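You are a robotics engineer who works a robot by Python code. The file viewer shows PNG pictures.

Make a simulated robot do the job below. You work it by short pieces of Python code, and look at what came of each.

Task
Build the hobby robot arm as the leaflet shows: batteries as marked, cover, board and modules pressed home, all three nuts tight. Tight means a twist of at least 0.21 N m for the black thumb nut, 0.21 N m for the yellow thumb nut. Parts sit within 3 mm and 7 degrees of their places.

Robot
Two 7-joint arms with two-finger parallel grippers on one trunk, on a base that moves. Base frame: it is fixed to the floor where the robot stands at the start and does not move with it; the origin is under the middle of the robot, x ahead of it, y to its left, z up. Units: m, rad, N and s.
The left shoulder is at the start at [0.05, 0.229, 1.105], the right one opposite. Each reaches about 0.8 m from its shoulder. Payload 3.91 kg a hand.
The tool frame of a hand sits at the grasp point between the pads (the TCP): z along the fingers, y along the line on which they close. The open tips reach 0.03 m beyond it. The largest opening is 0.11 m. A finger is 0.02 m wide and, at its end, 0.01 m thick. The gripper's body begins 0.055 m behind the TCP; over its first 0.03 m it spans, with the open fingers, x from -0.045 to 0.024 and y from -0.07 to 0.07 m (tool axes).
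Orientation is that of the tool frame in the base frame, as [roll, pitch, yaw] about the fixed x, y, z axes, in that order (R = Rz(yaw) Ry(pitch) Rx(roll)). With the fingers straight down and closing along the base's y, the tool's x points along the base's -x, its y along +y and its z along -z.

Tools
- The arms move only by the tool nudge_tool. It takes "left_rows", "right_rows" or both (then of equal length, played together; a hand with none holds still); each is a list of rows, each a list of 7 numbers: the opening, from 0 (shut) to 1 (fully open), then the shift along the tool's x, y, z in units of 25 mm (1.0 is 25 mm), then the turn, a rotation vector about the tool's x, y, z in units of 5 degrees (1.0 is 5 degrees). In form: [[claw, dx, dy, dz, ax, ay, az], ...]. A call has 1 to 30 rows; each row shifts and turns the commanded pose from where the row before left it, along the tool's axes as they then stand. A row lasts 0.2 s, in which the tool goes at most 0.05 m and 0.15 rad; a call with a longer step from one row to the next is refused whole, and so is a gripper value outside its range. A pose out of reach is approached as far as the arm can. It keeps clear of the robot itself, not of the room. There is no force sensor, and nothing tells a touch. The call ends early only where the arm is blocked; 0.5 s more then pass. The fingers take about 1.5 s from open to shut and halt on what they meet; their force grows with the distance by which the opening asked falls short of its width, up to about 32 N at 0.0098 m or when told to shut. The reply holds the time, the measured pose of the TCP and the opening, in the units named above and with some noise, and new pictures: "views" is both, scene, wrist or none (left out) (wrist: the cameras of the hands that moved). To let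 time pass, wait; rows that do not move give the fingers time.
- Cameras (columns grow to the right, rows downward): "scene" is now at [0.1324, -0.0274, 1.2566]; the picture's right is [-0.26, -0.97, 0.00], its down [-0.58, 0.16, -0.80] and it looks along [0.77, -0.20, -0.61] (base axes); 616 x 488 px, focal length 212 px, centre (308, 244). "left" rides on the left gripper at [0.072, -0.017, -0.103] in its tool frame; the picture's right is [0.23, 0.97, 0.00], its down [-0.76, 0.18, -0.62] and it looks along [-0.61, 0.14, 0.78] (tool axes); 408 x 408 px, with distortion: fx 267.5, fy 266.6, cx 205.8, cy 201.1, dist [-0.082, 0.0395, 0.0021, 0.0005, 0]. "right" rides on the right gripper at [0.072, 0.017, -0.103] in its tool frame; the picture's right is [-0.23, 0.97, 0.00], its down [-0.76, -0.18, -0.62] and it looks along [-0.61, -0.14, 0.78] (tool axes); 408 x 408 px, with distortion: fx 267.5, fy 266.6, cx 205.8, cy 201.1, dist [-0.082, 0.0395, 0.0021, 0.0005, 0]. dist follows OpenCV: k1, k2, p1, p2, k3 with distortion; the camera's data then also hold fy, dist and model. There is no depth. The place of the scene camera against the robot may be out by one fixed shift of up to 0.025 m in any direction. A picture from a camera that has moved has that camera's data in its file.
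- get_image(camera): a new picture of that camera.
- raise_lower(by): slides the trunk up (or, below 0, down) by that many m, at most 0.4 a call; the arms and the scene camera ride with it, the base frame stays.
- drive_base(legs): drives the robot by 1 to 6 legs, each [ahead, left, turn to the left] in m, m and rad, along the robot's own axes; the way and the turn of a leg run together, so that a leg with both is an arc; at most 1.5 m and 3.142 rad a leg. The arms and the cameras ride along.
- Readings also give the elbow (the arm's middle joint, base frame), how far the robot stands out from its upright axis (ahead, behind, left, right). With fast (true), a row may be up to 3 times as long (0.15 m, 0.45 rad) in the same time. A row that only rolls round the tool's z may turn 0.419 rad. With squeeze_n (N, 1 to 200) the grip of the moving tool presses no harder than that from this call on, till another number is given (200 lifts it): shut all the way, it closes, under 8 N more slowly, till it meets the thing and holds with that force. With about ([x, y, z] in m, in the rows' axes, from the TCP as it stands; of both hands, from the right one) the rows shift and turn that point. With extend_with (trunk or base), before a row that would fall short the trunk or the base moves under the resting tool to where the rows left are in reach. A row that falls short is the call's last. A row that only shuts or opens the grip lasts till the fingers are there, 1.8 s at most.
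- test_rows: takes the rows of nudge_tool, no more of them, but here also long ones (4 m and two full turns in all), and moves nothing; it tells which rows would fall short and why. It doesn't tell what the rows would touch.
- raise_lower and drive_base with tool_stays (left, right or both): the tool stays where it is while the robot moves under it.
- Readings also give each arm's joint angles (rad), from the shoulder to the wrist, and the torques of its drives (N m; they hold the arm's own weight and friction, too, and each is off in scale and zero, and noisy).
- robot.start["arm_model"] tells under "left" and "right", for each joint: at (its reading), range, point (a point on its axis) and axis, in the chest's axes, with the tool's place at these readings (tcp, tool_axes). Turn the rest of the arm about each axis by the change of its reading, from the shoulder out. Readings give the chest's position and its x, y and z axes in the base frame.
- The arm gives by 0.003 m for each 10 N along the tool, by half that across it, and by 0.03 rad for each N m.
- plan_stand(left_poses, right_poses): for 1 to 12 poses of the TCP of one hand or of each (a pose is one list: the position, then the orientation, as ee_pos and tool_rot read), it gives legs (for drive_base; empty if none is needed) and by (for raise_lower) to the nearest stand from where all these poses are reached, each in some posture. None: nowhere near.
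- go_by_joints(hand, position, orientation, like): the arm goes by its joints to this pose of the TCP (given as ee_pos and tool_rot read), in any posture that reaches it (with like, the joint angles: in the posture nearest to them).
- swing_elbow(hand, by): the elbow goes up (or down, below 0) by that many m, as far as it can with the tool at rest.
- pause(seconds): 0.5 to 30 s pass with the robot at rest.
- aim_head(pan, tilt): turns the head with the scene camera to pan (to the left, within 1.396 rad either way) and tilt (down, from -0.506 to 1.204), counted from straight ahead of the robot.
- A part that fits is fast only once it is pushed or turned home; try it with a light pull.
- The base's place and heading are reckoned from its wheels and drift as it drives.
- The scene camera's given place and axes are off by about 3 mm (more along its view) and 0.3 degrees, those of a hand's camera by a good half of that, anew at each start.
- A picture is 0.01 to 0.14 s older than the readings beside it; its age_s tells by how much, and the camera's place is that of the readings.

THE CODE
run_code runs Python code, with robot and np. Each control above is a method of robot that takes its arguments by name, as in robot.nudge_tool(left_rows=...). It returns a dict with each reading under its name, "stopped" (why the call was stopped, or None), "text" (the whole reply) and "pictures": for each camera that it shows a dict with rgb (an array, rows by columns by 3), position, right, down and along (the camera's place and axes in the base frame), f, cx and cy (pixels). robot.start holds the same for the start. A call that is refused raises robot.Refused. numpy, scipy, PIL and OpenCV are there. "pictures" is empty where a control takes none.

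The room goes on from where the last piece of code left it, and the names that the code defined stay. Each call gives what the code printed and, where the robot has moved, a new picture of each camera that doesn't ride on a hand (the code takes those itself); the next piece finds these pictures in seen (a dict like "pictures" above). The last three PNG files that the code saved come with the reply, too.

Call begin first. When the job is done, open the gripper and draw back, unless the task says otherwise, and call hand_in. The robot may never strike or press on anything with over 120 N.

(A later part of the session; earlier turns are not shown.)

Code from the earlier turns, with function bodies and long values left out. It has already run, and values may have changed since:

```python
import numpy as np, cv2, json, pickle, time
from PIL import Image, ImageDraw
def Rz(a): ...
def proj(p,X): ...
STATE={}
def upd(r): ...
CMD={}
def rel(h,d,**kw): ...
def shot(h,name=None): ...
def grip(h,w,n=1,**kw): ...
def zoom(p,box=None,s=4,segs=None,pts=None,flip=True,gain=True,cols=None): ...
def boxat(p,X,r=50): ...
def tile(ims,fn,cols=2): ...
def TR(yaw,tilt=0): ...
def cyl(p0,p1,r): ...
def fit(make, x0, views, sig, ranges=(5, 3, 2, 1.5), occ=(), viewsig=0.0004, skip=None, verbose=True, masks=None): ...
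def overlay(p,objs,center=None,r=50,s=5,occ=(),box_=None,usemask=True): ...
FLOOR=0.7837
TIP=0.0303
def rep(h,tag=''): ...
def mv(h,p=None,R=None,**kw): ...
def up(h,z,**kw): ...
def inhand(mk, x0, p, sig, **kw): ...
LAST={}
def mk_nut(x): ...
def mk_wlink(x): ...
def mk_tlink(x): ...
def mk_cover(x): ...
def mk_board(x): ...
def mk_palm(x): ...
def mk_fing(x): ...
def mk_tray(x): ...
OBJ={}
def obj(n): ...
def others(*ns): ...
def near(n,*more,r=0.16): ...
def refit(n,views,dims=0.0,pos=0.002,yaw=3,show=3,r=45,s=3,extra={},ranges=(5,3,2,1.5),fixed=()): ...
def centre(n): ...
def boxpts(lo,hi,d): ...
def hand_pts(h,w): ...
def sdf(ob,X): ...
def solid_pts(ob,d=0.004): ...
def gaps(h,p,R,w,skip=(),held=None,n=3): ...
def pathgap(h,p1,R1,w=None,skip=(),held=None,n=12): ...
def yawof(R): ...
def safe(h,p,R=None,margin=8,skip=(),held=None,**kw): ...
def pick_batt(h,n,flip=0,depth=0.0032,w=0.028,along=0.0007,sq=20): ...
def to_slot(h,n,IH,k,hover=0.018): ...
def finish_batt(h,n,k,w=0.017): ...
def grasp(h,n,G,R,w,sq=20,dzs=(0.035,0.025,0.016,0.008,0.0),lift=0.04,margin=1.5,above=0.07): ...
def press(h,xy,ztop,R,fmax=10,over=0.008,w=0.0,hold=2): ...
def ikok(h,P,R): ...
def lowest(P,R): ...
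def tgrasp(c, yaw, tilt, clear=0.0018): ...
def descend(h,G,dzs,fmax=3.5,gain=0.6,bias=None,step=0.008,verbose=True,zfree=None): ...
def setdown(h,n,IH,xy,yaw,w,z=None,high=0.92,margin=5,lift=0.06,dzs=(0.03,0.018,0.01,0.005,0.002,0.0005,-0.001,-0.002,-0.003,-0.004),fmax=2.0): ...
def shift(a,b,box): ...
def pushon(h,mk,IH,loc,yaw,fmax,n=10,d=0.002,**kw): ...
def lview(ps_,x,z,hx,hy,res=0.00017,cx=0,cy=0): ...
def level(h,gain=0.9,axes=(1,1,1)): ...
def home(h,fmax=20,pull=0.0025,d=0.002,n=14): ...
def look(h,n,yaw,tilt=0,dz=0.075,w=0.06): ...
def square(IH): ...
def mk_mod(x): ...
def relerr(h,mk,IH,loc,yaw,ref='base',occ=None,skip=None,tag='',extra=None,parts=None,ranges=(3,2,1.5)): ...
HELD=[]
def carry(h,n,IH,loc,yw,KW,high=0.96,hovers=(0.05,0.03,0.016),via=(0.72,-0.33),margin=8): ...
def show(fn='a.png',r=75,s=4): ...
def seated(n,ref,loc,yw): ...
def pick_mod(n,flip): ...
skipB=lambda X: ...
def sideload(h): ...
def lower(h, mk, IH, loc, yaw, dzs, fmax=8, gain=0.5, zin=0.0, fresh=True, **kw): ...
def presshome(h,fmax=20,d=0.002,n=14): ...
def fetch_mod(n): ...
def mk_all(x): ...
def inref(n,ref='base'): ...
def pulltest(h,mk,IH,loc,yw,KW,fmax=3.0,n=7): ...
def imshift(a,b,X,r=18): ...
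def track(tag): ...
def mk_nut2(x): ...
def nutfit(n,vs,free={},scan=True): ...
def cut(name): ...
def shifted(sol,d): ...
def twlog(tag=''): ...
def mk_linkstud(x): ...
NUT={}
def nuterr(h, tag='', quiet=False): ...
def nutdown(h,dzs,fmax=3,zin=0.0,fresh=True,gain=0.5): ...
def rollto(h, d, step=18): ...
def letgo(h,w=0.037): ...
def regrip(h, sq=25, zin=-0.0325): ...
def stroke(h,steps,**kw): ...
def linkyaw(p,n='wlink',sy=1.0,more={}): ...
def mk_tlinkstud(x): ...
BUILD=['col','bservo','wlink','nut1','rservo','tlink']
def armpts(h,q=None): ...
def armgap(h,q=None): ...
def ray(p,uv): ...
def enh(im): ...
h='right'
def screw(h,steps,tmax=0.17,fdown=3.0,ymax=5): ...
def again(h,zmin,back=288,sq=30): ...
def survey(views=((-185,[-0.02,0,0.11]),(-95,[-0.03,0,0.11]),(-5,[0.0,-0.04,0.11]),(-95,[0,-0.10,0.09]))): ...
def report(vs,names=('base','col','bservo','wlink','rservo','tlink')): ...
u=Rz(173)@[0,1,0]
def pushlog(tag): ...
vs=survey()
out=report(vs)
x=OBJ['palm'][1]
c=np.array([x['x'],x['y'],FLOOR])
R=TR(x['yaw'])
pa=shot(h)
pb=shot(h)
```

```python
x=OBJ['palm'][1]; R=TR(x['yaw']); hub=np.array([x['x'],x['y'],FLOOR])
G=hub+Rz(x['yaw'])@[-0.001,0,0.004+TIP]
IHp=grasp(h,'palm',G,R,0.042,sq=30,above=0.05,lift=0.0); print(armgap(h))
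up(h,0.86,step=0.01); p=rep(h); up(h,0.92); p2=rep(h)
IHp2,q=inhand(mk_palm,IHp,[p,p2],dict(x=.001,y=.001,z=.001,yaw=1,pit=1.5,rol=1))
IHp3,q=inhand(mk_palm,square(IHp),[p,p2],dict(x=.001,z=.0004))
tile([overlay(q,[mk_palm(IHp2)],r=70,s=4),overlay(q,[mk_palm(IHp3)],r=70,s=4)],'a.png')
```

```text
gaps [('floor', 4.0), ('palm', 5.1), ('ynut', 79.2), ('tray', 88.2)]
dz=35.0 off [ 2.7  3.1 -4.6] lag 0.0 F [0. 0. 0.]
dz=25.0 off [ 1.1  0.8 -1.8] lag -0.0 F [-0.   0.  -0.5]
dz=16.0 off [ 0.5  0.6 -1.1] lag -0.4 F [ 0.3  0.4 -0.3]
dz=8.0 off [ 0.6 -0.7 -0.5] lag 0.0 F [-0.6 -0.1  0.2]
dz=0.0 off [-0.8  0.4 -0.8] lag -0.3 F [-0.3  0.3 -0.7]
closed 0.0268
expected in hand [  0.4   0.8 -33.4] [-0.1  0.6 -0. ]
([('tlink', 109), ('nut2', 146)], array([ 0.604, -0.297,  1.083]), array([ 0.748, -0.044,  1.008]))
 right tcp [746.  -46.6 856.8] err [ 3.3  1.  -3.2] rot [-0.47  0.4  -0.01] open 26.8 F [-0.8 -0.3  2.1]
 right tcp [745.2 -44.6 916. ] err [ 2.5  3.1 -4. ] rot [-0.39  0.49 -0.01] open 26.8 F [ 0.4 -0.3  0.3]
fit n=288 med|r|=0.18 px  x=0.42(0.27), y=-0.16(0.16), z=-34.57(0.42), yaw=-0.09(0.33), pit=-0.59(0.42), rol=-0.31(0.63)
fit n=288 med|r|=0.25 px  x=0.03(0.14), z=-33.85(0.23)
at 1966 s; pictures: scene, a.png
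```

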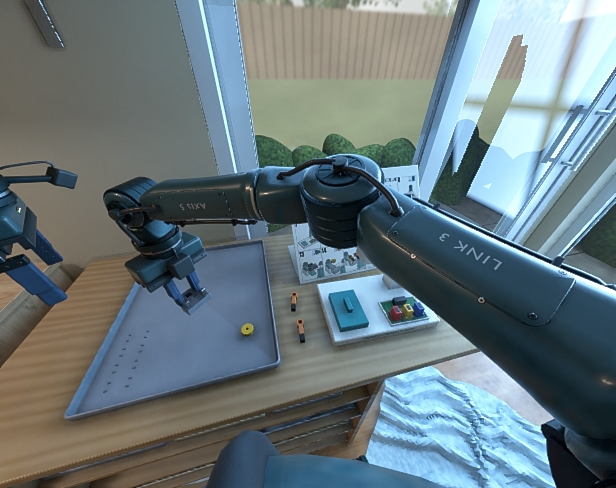

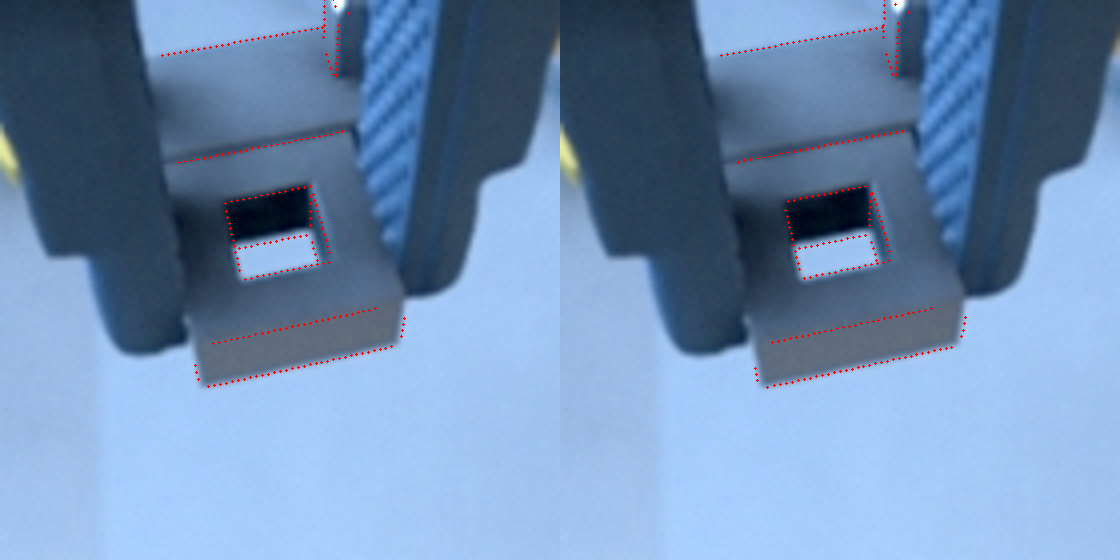

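```python
IHp=dict(IHp3,x=0.0002,y=0,z=-0.0339)
mk,x=OBJ['tlink']; x2,_=fit(mk,x,vs,dict(x=.0005,y=.0005,z=.0003,yaw=.3,pit=.5,rol=.5,d=.0005,p0=.0005,p1=.0005,pw=.0005,ph=.0007,b=.0005,hb=.001,hs=.001,bw=.0005,bh=.0005),occ=near('tlink'),ranges=(3,2,1.5))
OBJ['tlink']=(mk,dict(x2,rol=-0.5))
KW=dict(ref='tlink',occ=[obj('nut2'),obj('base')])
loc=(x2['d'],0,x2['ph']); held=(mk_palm,IHp); HELD[:]=['palm']
safe(h,[0.70,-0.22,1.08],TR(-170),skip=('palm',),held=held,margin=10)
carry(h,'palm',IHp,loc,0,KW,high=1.08,hovers=(0.065,0.05,0.038),via=None)
print(STATE['right_joint angles'],armgap(h))
show(r=110,s=3)
```

```text
fit n=785 med|r|=0.33 px  x=740.93(0.22), y=-444.28(0.21), z=963.85(0.27), yaw=177.16(0.09), pit=0.18(0.28), rol=-0.85(0.32), d=75.29(0.24), p0=59.61(0.20), p1=104.70(0.32), pw=30.67(0.17), ph=5.86(0.40), b=11.14(0.24), hb=18.54(0.47), hs=32.81(0.55), bw=22.57(0.13), bh=10.41(0.35)
target [ 0.6658 -0.4409  1.0034] 177.2 [('tlink', 3.8), ('rservo', 46.8), ('wlink', 47.0), ('nut2', 53.3)]
 part-target [ 1.22  3.56 60.84] deg [-0.26  0.22 -0.14] | ref d -0.2 0.2 -0.0 -0.01 | tcp-cmd [ 1.3  3.8 -4.2] F [ 2.2  2.4 -2.3]
 part-target [ 0.51  1.93 49.58] deg [-0.25  0.15 -0.16] | ref d 0.8 0.0 0.1 -0.02 | tcp-cmd [ 2.3  3.9 -2.4] F [ 1.6  2.2 -1.7]
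 part-target [ 0.44  0.9  38.03] deg [-0.08  0.21 -0.12] | ref d 0.4 0.4 0.1 -0.00 | tcp-cmd [ 2.1  4.  -2.1] F [ 1.3  2.8 -1.7]
[2.18, 0.984, -1.883, 1.974, -1.187, 1.628, 1.0] ([('tlink', 99), ('nut2', 118)], array([ 0.477, -0.673,  1.205]), array([ 0.667, -0.441,  1.231]))
at 1972 s; pictures: scene, a.png
```

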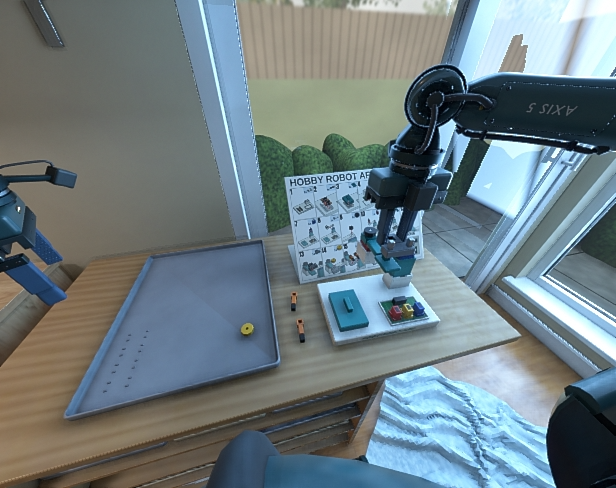

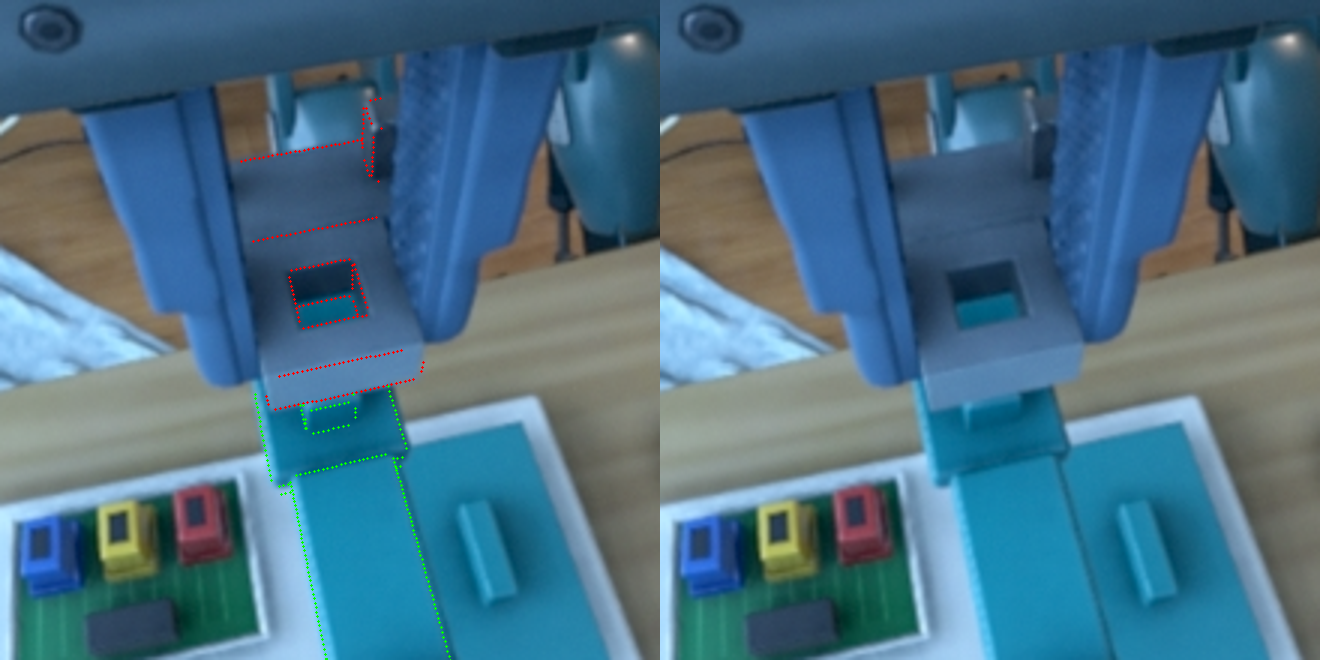

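```python
e=lower(h,mk_palm,IHp,loc,0,[0.03,0.022,0.017,0.0145,0.013,0.0115,0.010,0.0085,0.007],fmax=1.8,zin=0.012,**KW)
show(r=70,s=5)
```

```text
part-target [ 0.44  0.9  38.02] deg [-0.08  0.21 -0.13] | ref d 0.4 0.4 0.1 0.00 | tcp-cmd [ 2.1  4.  -2.1] F [ 1.3  2.8 -1.7]
dz=30.0 part-target [ 0.75  0.33 28.08] deg [-0.19  0.31 -0.17] | ref d 0.5 -0.5 0.1 -0.00 | tcp-cmd [ 2.7  3.  -4.1] F [ 0.  -0.  -1.6]
dz=22.0 part-target [ 1.21  0.08 20.05] deg [-0.23  0.19 -0.2 ] | ref d 0.6 -0.2 0.2 -0.01 | tcp-cmd [ 3.6  3.1 -4. ] F [-0.1 -0.3  0.3]
dz=17.0 part-target [ 1.4  -0.03 16.39] deg [-0.21  0.32 -0.18] | ref d -0.0 0.1 0.3 -0.00 | tcp-cmd [ 3.8  3.2 -2.6] F [-0.1 -0.2  0.1]
dz=14.5 part-target [-0.77  0.18 13.94] deg [-0.18  0.3  -0.25] | ref d 0.2 0.4 0.3 -0.00 | tcp-cmd [ 2.6  3.9 -2.6] F [-0.2 -0.1  0.4]
dz=13.0 part-target [-1.01  0.32 12.36] deg [-0.07  0.32 -0.1 ] | ref d 0.7 -0.3 0.2 -0.02 | tcp-cmd [ 2.5  3.3 -2.7] F [ 0.4 -0.8 -1.2]
dz=11.5 part-target [ 0.33  0.32 12.19] deg [-0.1   0.35 -0.1 ] | ref d -0.2 -0.7 0.4 -0.03 | tcp-cmd [ 2.5  3.  -1.2] F [ 0.7 -1.8 -1.4]
dz=10.0 part-target [ 0.25  0.4  11.01] deg [-0.05  0.31 -0.12] | ref d 0.4 -0.4 0.2 -0.03 | tcp-cmd [ 3.2  3.6 -1. ] F [ 2.6 -3.  -4. ]
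at 1977 s; pictures: scene, a.png
```

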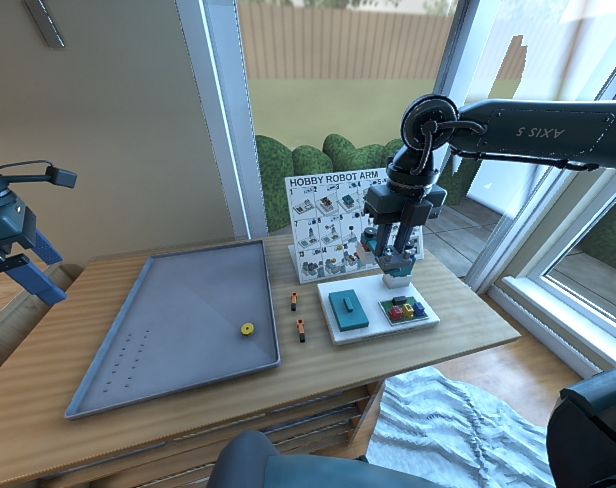

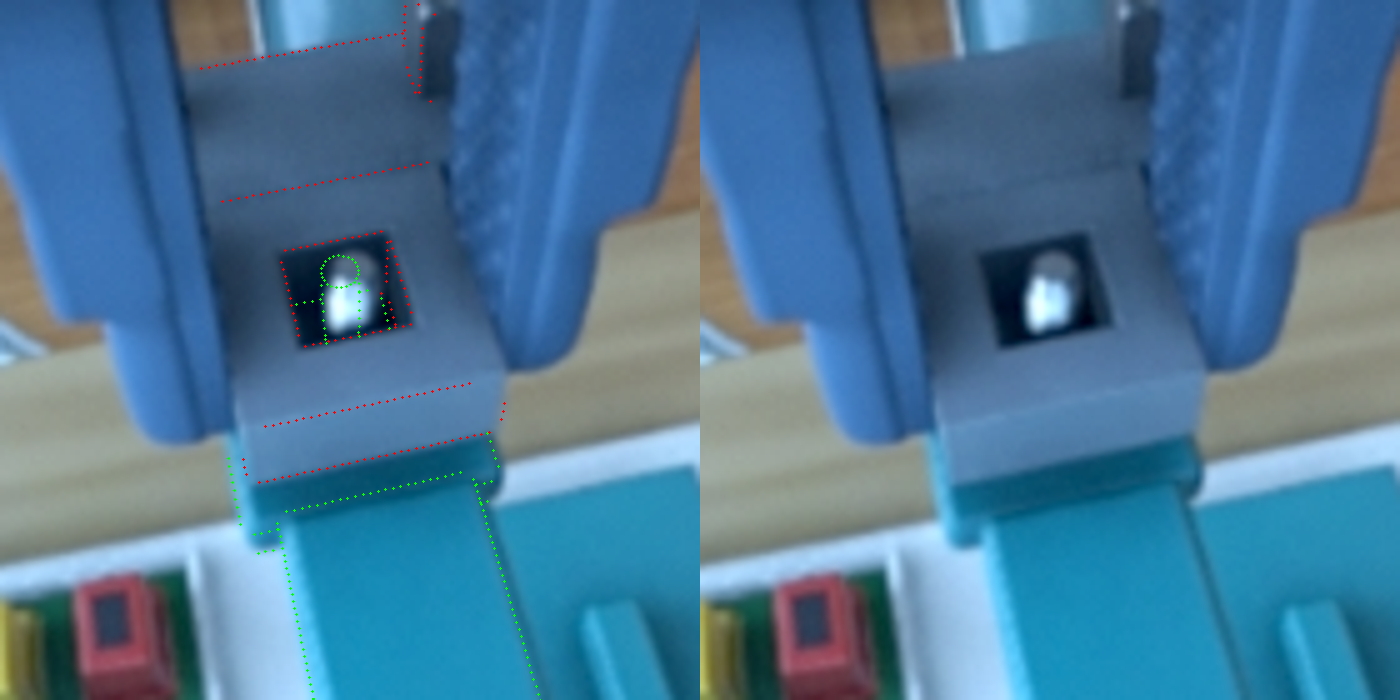

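```python
rel(h,[0,0,0.0025],quiet=True,hold=1); rel(h,[-0.0007,0.0012,0],quiet=True,hold=2); relerr(h,mk_palm,IHp,loc,0,**KW)
show(r=45,s=7)
```

```text
part-target [-0.92  0.31 12.2 ] deg [-0.2   0.23 -0.17] | ref d 0.2 -0.4 0.2 -0.02 | tcp-cmd [ 2.4  2.4 -2.4] F [-0.2 -0.1 -0.6]
at 1978 s; pictures: scene, a.png
```

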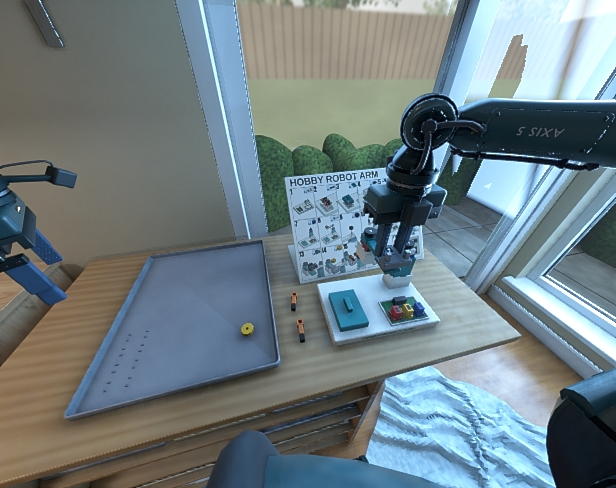

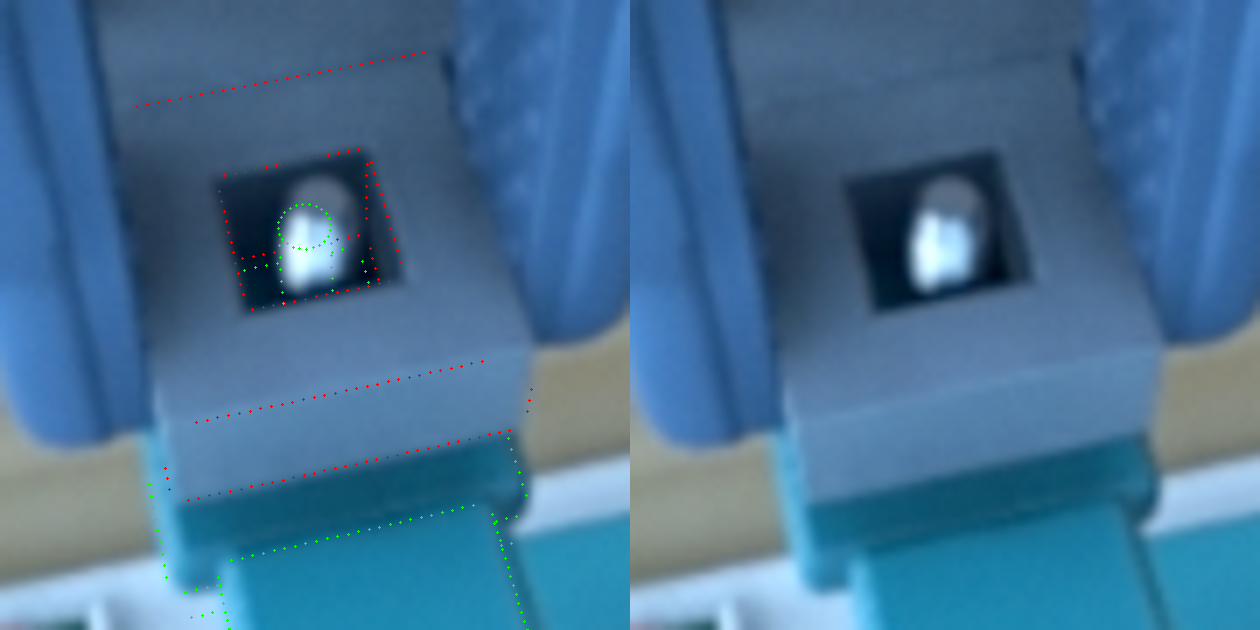

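```python
def studpic(r=30,s=10):
    p=LAST['p']; sol,R_,t_=LAST['held']; hh=IHp['hh']; top=0.0340-0.0059-LAST['e'][2]
    th=np.linspace(0,2*np.pi,24); C=t_+(np.c_[0.0025*np.cos(th),0.0025*np.sin(th),0*th+top])@R_.T
    return zoom(p,boxat(p,t_+R_@[0,0,0.013],r),s,pts=C,cols=[(0,255,0)]*len(C))
i0=studpic()
rel(h,[-0.0005,0.0014,0],quiet=True,hold=2); relerr(h,mk_palm,IHp,loc,0,**KW)
tile([i0,studpic()],'a.png')
```

```text
part-target [-1.37  0.89 11.47] deg [-0.24  0.23 -0.18] | ref d 0.7 0.1 0.0 -0.01 | tcp-cmd [ 3.   2.1 -3.3] F [-0.  -0.  -0.1]
at 1979 s; pictures: scene, a.png
```

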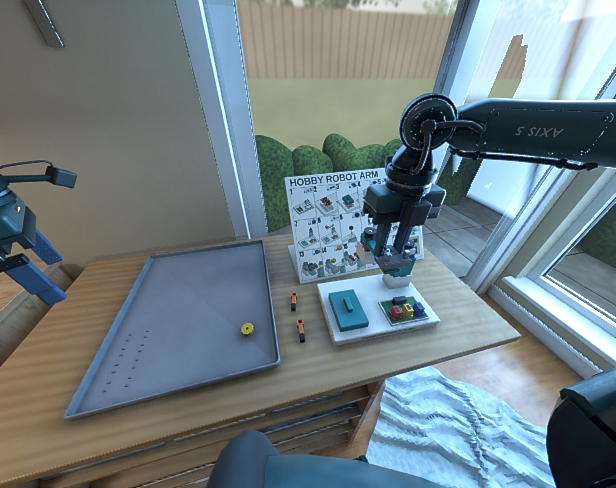

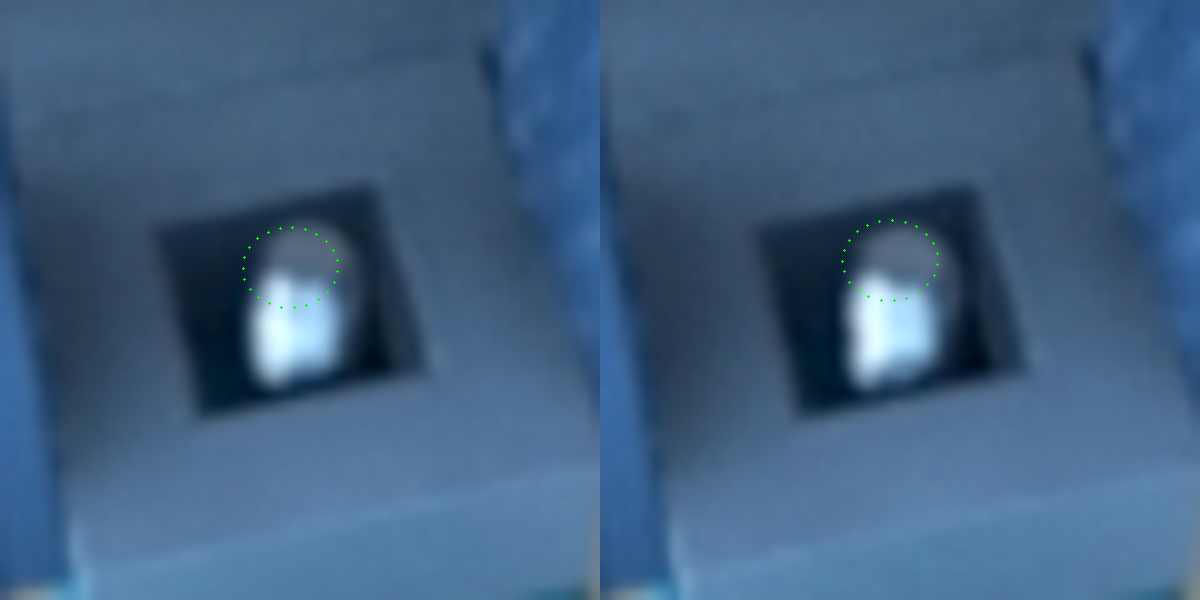

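```python
rel(h,[0,0.0005,0],quiet=True,hold=1)
e=lower(h,mk_palm,IHp,loc,0,[0.011,0.0095,0.008,0.006,0.004,0.0025,0.001,-0.0005,-0.002,-0.0035,-0.005],fmax=2.2,zin=0.02,fresh=False,**KW)
show(r=60,s=5)
```

```text
part-target [-1.59  1.42 11.61] deg [-0.28  0.19 -0.15] | ref d 0.3 1.3 0.0 -0.04 | tcp-cmd [ 2.4  3.4 -3.1] F [-0.4  0.7  0.9]
dz=11.0 part-target [-1.53  1.37 11.03] deg [-0.27  0.22 -0.1 ] | ref d -0.3 0.2 0.2 -0.03 | tcp-cmd [ 1.9  2.2 -2.1] F [-0.1  0.3 -0.4]
dz=9.5 part-target [-0.1   1.65  8.51] deg [-0.26  0.24 -0.12] | ref d -0.6 0.7 0.1 -0.03 | tcp-cmd [ 3.   2.9 -3.2] F [0.4 1.2 0.3]
dz=8.0 part-target [-0.15  1.26  7.88] deg [-0.15  0.26 -0.07] | ref d -0.2 0.8 0.1 -0.04 | tcp-cmd [ 3.4  2.6 -2.3] F [-0.6  0.1 -0. ]
dz=6.0 part-target [0.06 1.19 5.59] deg [-0.28  0.21 -0.07] | ref d -0.1 0.6 0.1 -0.05 | tcp-cmd [ 3.6  2.3 -2.6] F [-0.3 -0.2 -0.8]
dz=4.0 part-target [-1.34  1.14  4.49] deg [-0.27  0.33 -0.12] | ref d -0.1 0.2 0.1 -0.01 | tcp-cmd [ 2.3  2.  -1.7] F [ 0.1 -0.1 -1.8]
dz=2.5 part-target [0.29 1.18 2.32] deg [-0.32  0.3  -0.19] | ref d -0.7 1.3 0.1 -0.02 | tcp-cmd [ 3.3  3.  -2.3] F [ 0.2  0.  -1.3]
dz=1.0 part-target [-1.4   1.21  1.7 ] deg [-0.35  0.3  -0.11] | ref d -0.2 1.4 0.0 -0.03 | tcp-cmd [ 2.1  3.4 -1.5] F [-0.2  0.9 -1.1]
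dz=-0.5 part-target [-0.66  1.35 -0.12] deg [-0.28  0.26 -0.15] | ref d -0.1 0.8 -0.3 -0.07 | tcp-cmd [ 2.9  2.8 -2.2] F [ 0.   0.3 -1.8]
dz=-2.0 part-target [-1.95  1.3  -0.75] deg [-0.25  0.26 -0.09] | ref d 0.2 0.9 -0.1 -0.07 | tcp-cmd [ 2.   3.  -1.1] F [ 1.7 -0.2 -4.3]
at 1984 s; pictures: scene, a.png
```

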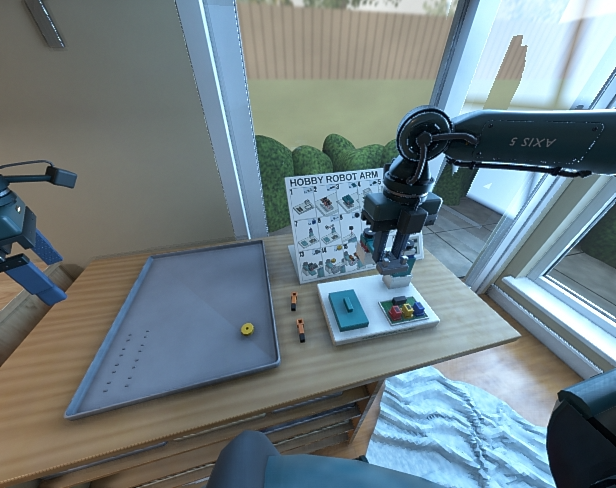

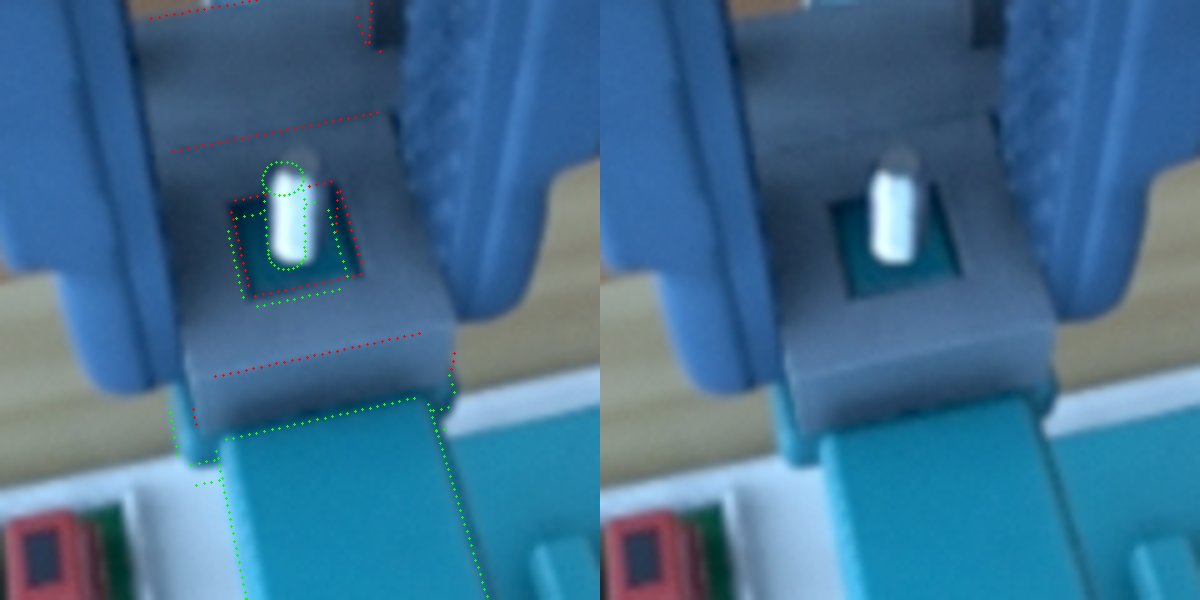

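```python
rel(h,[0,0,0.0018],quiet=True,hold=1); grip(h,0.031,2); grip(h,0.042,2)
seated('palm','tlink',(x2['d'],0,x2['ph']),0); BUILD.append('palm')
up(h,CMD[h][0][2]+0.055,step=0.01,hold=2); grip(h,0.07); vs=[shot(h)]
c=obj('palm')[2]
for yw in (-93,-3,-273):
    safe(h,c+[0,0,0.09],TR(yw),hold=3); vs.append(shot(h))
def mk_palmstud(x):
    sol,R,t=mk_palm(x); top=np.array([x['sx'],x['sy'],x['sz']]); a=R.T@[0,0,1.]
    return sol+[cyl(top-a*0.0145,top,0.0022)],R,t
x0=dict(OBJ['palm'][1],sx=0,sy=0,sz=0.027)
tl_occ=(obj('tlink')[0][:-2],)+obj('tlink')[1:]
X3,vv=fit(mk_palmstud,x0,vs,dict(x=.001,y=.001,z=.001,yaw=1.5,pit=1.5,rol=1,sx=.001,sy=.001,sz=.001),occ=[tl_occ],ranges=(5,3,2,1.5))
sol,R_,t_=mk_palmstud(X3); print('stud top',t_+R_@[X3['sx'],X3['sy'],X3['sz']])
OBJ['palm']=(mk_palm,{k:X3[k] for k in OBJ['palm'][1]})
refit('tlink',vs,show=0,extra=dict(z=.0005,pit=1,rol=1)); sol,Rl,tl=obj('tlink'); print('palm in link',(Rl.T@(t_-tl)*1000).round(1))
tile([overlay(v,[mk_palmstud(X3)],center=t_+[-0.005,0,0.012],r=70,s=4) for v in vv],'a.png',2)
```

```text
fit n=1126 med|r|=0.32 px  x=664.82(0.21), y=-438.60(0.21), z=969.45(0.33), yaw=176.76(0.13), pit=-0.64(0.31), rol=0.70(0.27), sx=-0.08(0.14), sy=0.36(0.15), sz=26.62(0.32)
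stud top [ 0.6652 -0.4387  0.9961]
tlink 4 fit n=878 med|r|=0.37 px  x=740.71(0.23), y=-443.04(0.22), yaw=176.74(0.10), z=963.31(0.31), pit=1.11(0.25), rol=-0.78(0.32)
palm in link [75.9 -0.2  7.6]
at 2006 s; pictures: scene, a.png
```

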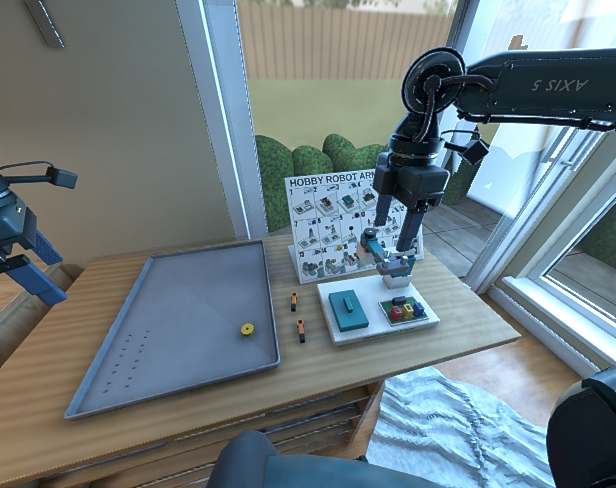

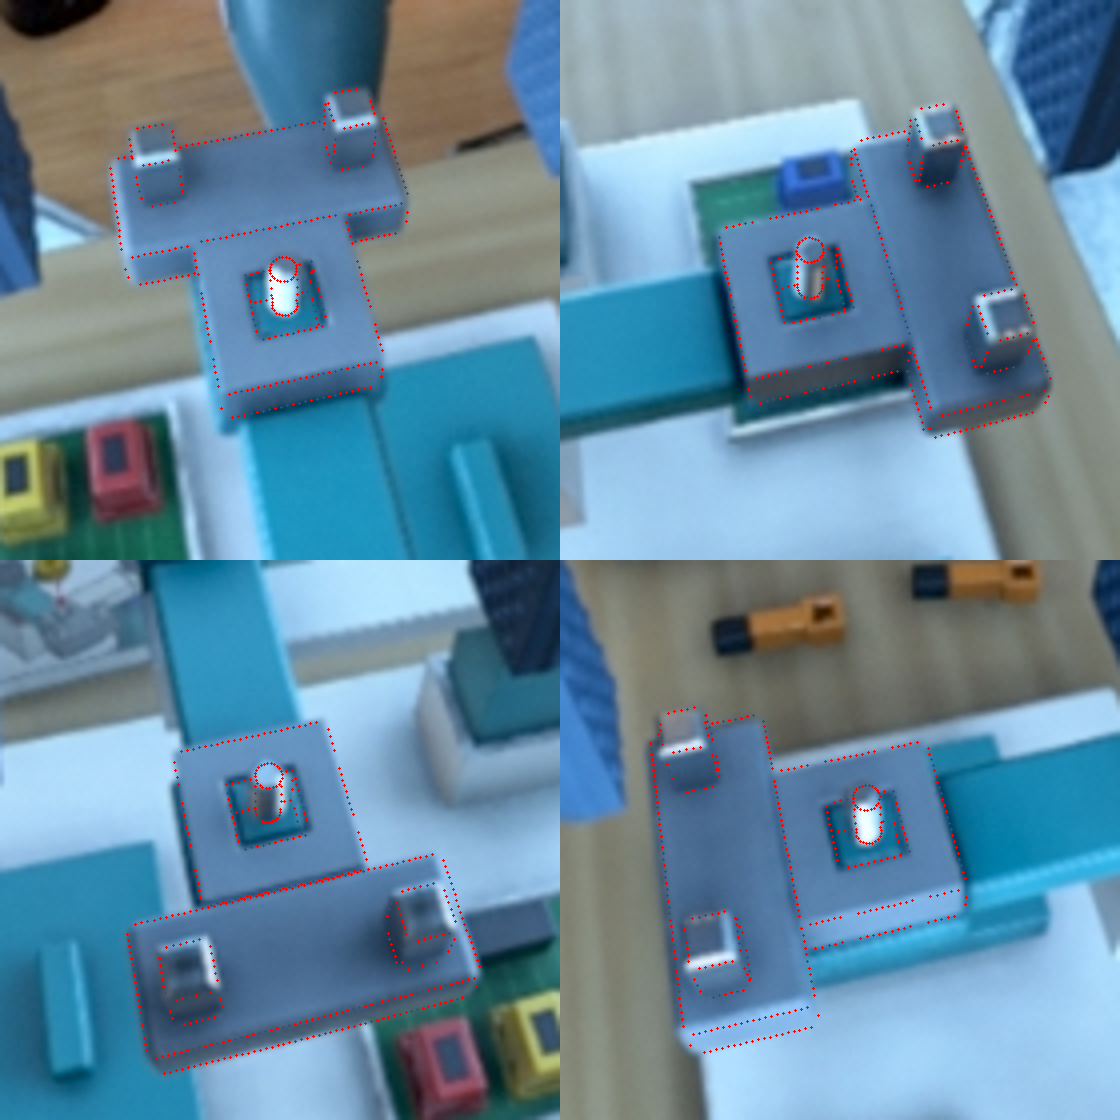

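```python
OBJ['palm'][1].update(pit=0,rol=0.2); X3.update(pit=0,rol=0.2,sx=0.0002,sy=0.0002)
OBJ['tlink'][1].update(pit=0.5,z=0.9638)
top=np.array([0.6651,-0.4386,0.9695+0.0132+0.003+TIP])
print('shut',[(yw,gaps(h,top,TR(yw),0.0264,skip=('tlink',),n=1)[0][1]) for yw in range(15,-180,-15)])
pegs=([s for s in obj('palm')[0][-2:]],)+obj('palm')[1:]
for w in (0.0264,0.036):
    print(w,[(yw,round(float(sdf(pegs,top+hand_pts(h,w)@TR(yw).T).min())*1000,1)) for yw in list(range(15,-170,-12))+[-273]])
up(h,1.10); safe(h,[0.68,-0.25,1.08],TR(-150)); grip(h,0.040); safe(h,[0.70,-0.16,1.0],TR(-89)); print(armgap(h))
x=OBJ['ynut'][1]; x.update(z=FLOOR+0.0013); c=np.array([x['x'],x['y'],FLOOR]); R=TR(-89)
safe(h,c+[0,0,0.10],R,hold=2); pa=shot(h); print(armgap(h)); mv(h,c+[0,0,0.075],hold=2); pb=shot(h); print(armgap(h))
tile(nutfit('ynut',[pa,pb],free=dict(z=.001,a=.0003),scan=False),'a.png')
```

```text
shut [(15, 3.0), (0, 3.0), (-15, 3.0), (-30, 3.0), (-45, 3.0), (-60, 3.0), (-75, 3.0), (-90, 3.0), (-105, 3.0), (-120, 3.0), (-135, 3.0), (-150, 2.7), (-165, 3.0)]
0.0264 [(15, 7.0), (3, 11.3), (-9, 11.5), (-21, 7.2), (-33, 3.6), (-45, 3.4), (-57, 4.5), (-69, 4.5), (-81, 3.2), (-93, 4.1), (-105, 3.1), (-117, 4.4), (-129, 4.5), (-141, 3.5), (-153, 3.5), (-165, 7.0), (-273, 4.1)]
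0.036 [(15, 5.7), (3, 11.3), (-9, 11.5), (-21, 6.0), (-33, 1.2), (-45, -0.2), (-57, 0.4), (-69, 0.0), (-81, -1.4), (-93, 4.0), (-105, -1.2), (-117, -0.1), (-129, 0.2), (-141, -0.3), (-153, 1.1), (-165, 5.7), (-273, 4.0)]
([('palm', 114), ('tlink', 122)], array([ 0.622, -0.444,  1.178]), array([ 0.706, -0.156,  1.184]))
([('palm', 59), ('tlink', 65)], array([ 0.631, -0.429,  1.121]), array([ 0.706, -0.143,  1.066]))
([('palm', 46), ('tlink', 52)], array([ 0.632, -0.426,  1.108]), array([ 0.705, -0.143,  1.042]))
fit n=164 med|r|=0.33 px  x=700.86(0.30), y=-147.62(0.47), yaw=-35.24(1.97), z=784.78(0.88), a=13.67(0.11)
at 2017 s; pictures: scene, a.png
```

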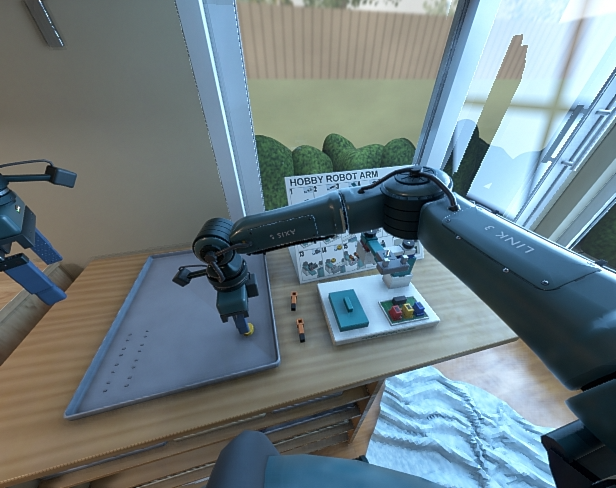

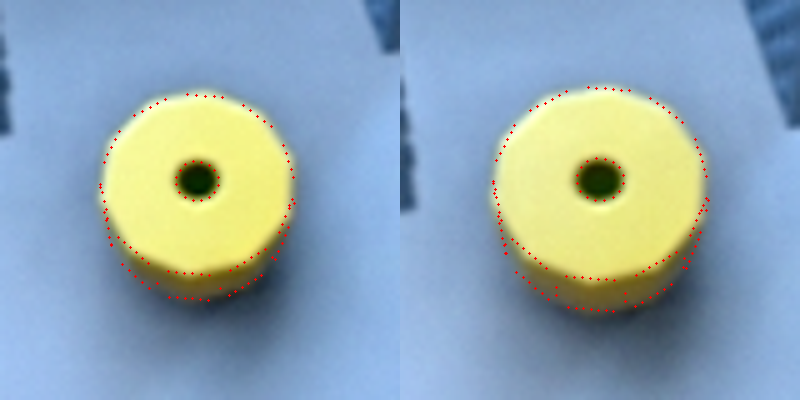

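```python
upd(robot.swing_elbow(hand='right',by=0.06)); print(armgap(h))
x=OBJ['ynut'][1]
def outline(p,c,zt):
    th=np.radians(np.arange(0,360,2)); rr=np.arange(0.010,0.017,0.0001); im=np.asarray(p['rgb'],np.float32); y=(im[...,0]+im[...,1])/2-im[...,2]*0.0; out=[]
    ch=im[...,0]
    for t in th:
        X=np.c_[c[0]+rr*np.cos(t),c[1]+rr*np.sin(t),0*rr+zt]; uv=proj(p,X).astype(np.float32); v=cv2.remap(ch,uv[None,:,0],uv[None,:,1],cv2.INTER_CUBIC)[0]; g=np.convolve(-np.gradient(v),np.ones(5)/5,'same'); g[:3]=0; g[-3:]=0; out.append(rr[g.argmax()])
    return th,np.array(out)
for p in (pa,pb):
    th,r=outline(p,[x['x'],x['y']],x['z']+x['h']); F=np.fft.rfft(r-r.mean())/len(r)*2
    print('mean r',r.mean().round(4),[(k,round(abs(F[k])*1000,2)) for k in range(5,15)],'corner at',np.degrees(-np.angle(F[10]))/10,np.degrees(-np.angle(F[12]))/12)
a=np.asarray(zoom(pb,boxat(pb,centre('ynut'),35),9)); tile([Image.fromarray(a),Image.fromarray(a[...,0]).convert('RGB')],'a.png')
```

```text
([('palm', 104), ('tlink', 117)], array([ 0.623, -0.402,  1.172]), array([ 0.705, -0.143,  1.042]))
mean r 0.0138 [(5, np.float64(0.03)), (6, np.float64(0.02)), (7, np.float64(0.01)), (8, np.float64(0.02)), (9, np.float64(0.08)), (10, np.float64(0.21)), (11, np.float64(0.08)), (12, np.float64(0.01)), (13, np.float64(0.02)), (14, np.float64(0.02))] corner at 0.08257007427393251 12.342184423858443
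mean r 0.0137 [(5, np.float64(0.03)), (6, np.float64(0.02)), (7, np.float64(0.02)), (8, np.float64(0.01)), (9, np.float64(0.05)), (10, np.float64(0.26)), (11, np.float64(0.07)), (12, np.float64(0.01)), (13, np.float64(0.02)), (14, np.float64(0.02))] corner at 0.7620849472376902 7.7371224259656595
at 2018 s; pictures: scene, a.png
```

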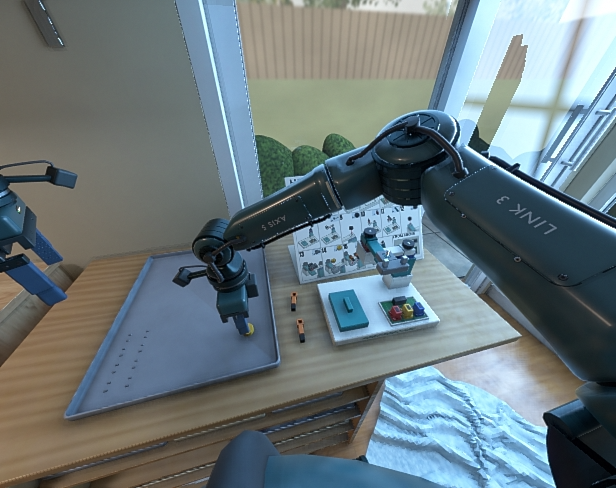

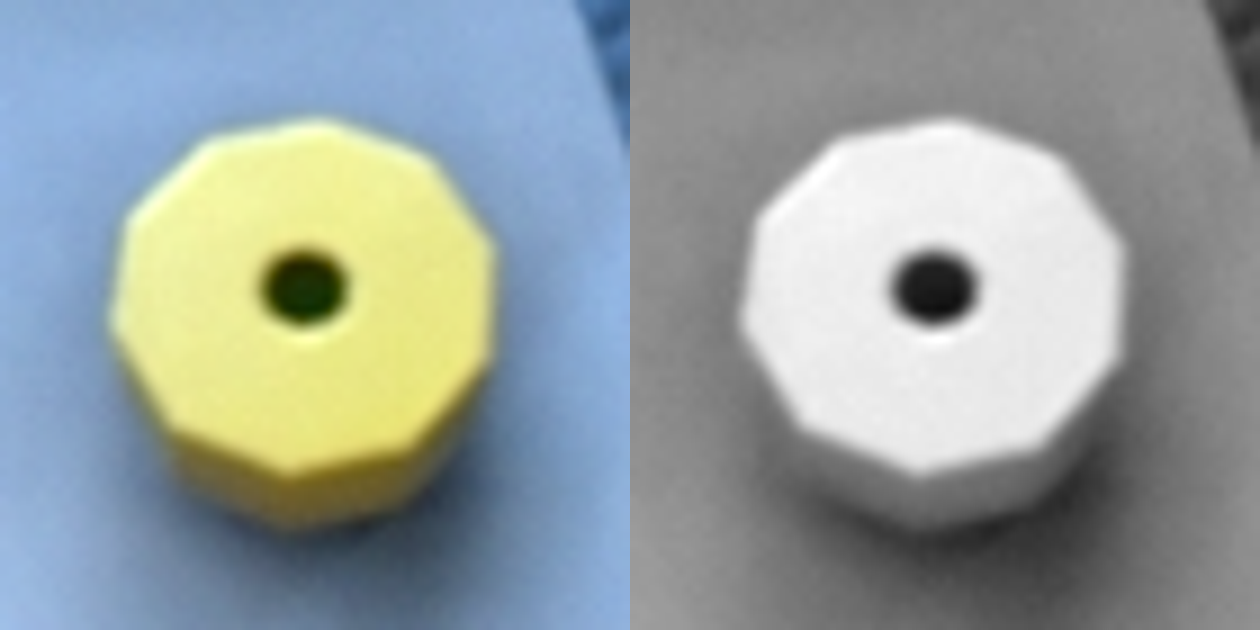

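```python
OBJ['ynut'][1].update(yaw=18.4,a=0.0135); ims=nutfit('ynut',[pa,pb],free=dict(z=.0005),scan=False)
x=OBJ['ynut'][1]; x.update(z=FLOOR+0.0013,h=0.0105)
G=np.array([x['x'],x['y'],FLOOR+0.0042+TIP]); R=TR(x['yaw']-90)
IHn=grasp(h,'ynut',G,R,0.040,sq=28,above=0.04,lift=0.0,dzs=(0.028,0.018,0.01,0.004,0.0)); print(armgap(h))
up(h,0.86,step=0.01); p=rep(h); up(h,0.92); p2=rep(h)
IHn2,q=inhand(mk_nut2,dict(IHn,yaw=18,pit=0,rol=0),[p,p2],dict(x=.001,y=.001,z=.0005,yaw=3,a=.0003))
tile(ims[1:]+[overlay(q,[mk_nut2(IHn2)],r=45,s=6,usemask=False)],'a.png')
```

```text
fit n=163 med|r|=0.12 px  x=700.86(0.29), y=-147.61(0.34), yaw=18.20(1.57), z=784.83(0.44)
gaps [('floor', 4.2), ('ynut', 6.6), ('tray', 37.8), ('fing1', 90.4)]
dz=28.0 off [ 1.1  2.6 -6.6] lag 0.0 F [0. 0. 0.]
dz=18.0 off [ 2.2  0.7 -2.8] lag -0.2 F [-0.3  0.1  1.6]
dz=10.0 off [ 0.1  0.6 -1.9] lag 0.9 F [-0.5 -0.5  2. ]
dz=4.0 off [ 0.3 -1.7 -3.7] lag -1.1 F [-0.6 -0.8  1.9]
dz=0.0 off [ 1.7  0.4 -2.4] lag 0.3 F [-0.7 -0.1  1.2]
closed 0.0253
expected in hand [  0.   -0.5 -31.2] [ 0.2 -0.4 90.1]
([('palm', 78), ('tlink', 91)], array([ 0.628, -0.403,  1.145]), array([ 0.702, -0.146,  1.006]))
 right tcp [ 701.7 -147.3  853. ] err [ 2.8  1.6 -7. ] rot [-0.21  0.33 -0.08] open 25.3 F [-0.7 -0.6  2.5]
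 right tcp [ 702.2 -147.6  915.5] err [ 3.3  1.3 -4.5] rot [-0.26  0.26 -0.08] open 25.3 F [-0.   0.1  2. ]
fit n=138 med|r|=0.13 px  x=1.14(0.29), y=-0.31(0.12), z=-31.02(0.47), yaw=18.88(1.28), a=13.31(0.09)
at 2026 s; pictures: scene, a.png
```

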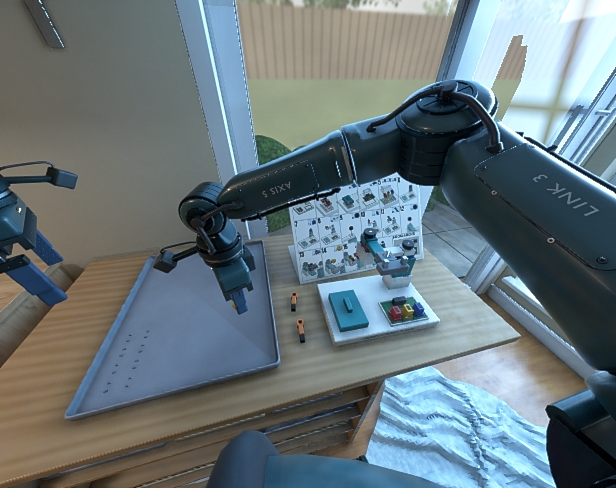

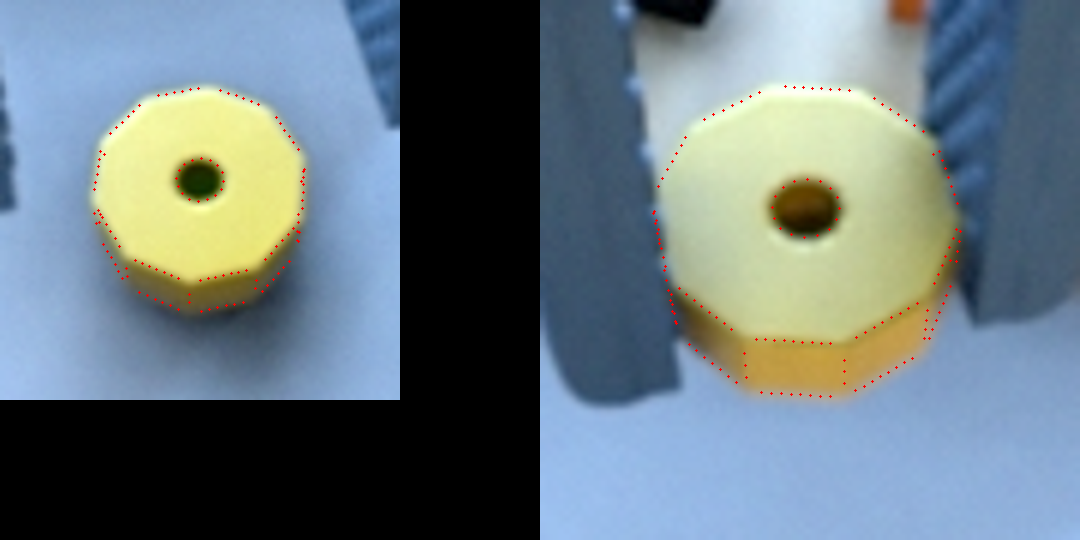

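```python
IHn=dict(IHn2,x=0.0011,y=-0.0002,z=-0.0311,pit=0,rol=0,yaw=18)
HELD[:]=['ynut']; held=(mk_nut2,IHn)
up(h,1.09); safe(h,[0.665,-0.4386,1.09],TR(15),skip=('ynut',),held=held,margin=8); print(STATE['right_joint angles'],armgap(h))
NUT.update(mk=mk_palmstud,x=dict(X3),IH=IHn,occ=[],sy=0.6,yaw0=176.7)
mv(h,np.array([0.6651-0.0035,-0.4386-0.003,0.9961+0.0324+0.045]),TR(15),hold=2); nuterr(h); pa=LAST['p']; ia=overlay(pa,[LAST['base']],center=LAST['base'][2]+[0,0,0.02],r=60,s=5,occ=[LAST['held']])
e=nutdown(h,[0.028,0.016,0.009,0.005,0.003],fmax=2.5)
tile([ia,overlay(LAST['p'],[LAST['held'],LAST['base']],r=60,s=5)],'a.png')
```

```text
[2.086, 0.946, -1.637, 1.895, -1.166, 1.815, -2.417] ([('tlink', 144), ('palm', 145)], array([ 0.493, -0.665,  1.199]), array([ 0.669, -0.433,  1.276]))
 yaw 15 nut-top [ 1.   1.7 40.2] z 1068.6 ref -0.0 -0.4 -0.01 lag -4.9 rot [-0.5  0.5 -0.1] F [ 0.4  2.2 -4.2] t7 0.01 o 25.3
 yaw 15 nut-top [ 1.   1.7 40.3] z 1068.6 ref -0.1 -0.3 0.02 lag -4.9 rot [-0.5  0.5 -0.1] F [ 0.4  2.2 -4.2] t7 0.01 o 25.3
dz=28.0 yaw 15 nut-top [-0.8  0.5 29.4] z 1057.8 ref -0.2 -0.4 0.14 lag -3.5 rot [-0.6  0.5 -0.1] F [-0.5 -0.1  1.8] t7 0.00 o 25.3
dz=16.0 yaw 15 nut-top [ 0.3 -0.1 15.5] z 1044.0 ref 0.6 0.2 0.10 lag -5.3 rot [-0.5  0.6 -0. ] F [-0.2  0.4  1.7] t7 0.04 o 25.3
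dz=9.0 yaw 15 nut-top [ 1.2 -0.6  9. ] z 1037.4 ref 0.2 0.6 0.36 lag -4.9 rot [-0.5  0.5  0. ] F [-0.3 -0.1  1.5] t7 0.00 o 25.3
dz=5.0 yaw 15 nut-top [ 0.1 -0.6  5.4] z 1033.7 ref -0.0 0.6 0.43 lag -4.5 rot [-0.4  0.5 -0.1] F [-0.6 -0.2  1.1] t7 0.01 o 25.3
dz=3.0 yaw 15 nut-top [ 0.5 -0.4  3.1] z 1031.3 ref -0.5 -0.0 0.29 lag -5.0 rot [-0.5  0.5 -0. ] F [-0.  -0.3  0.9] t7 0.04 o 25.3
at 2036 s; pictures: scene, a.png
```

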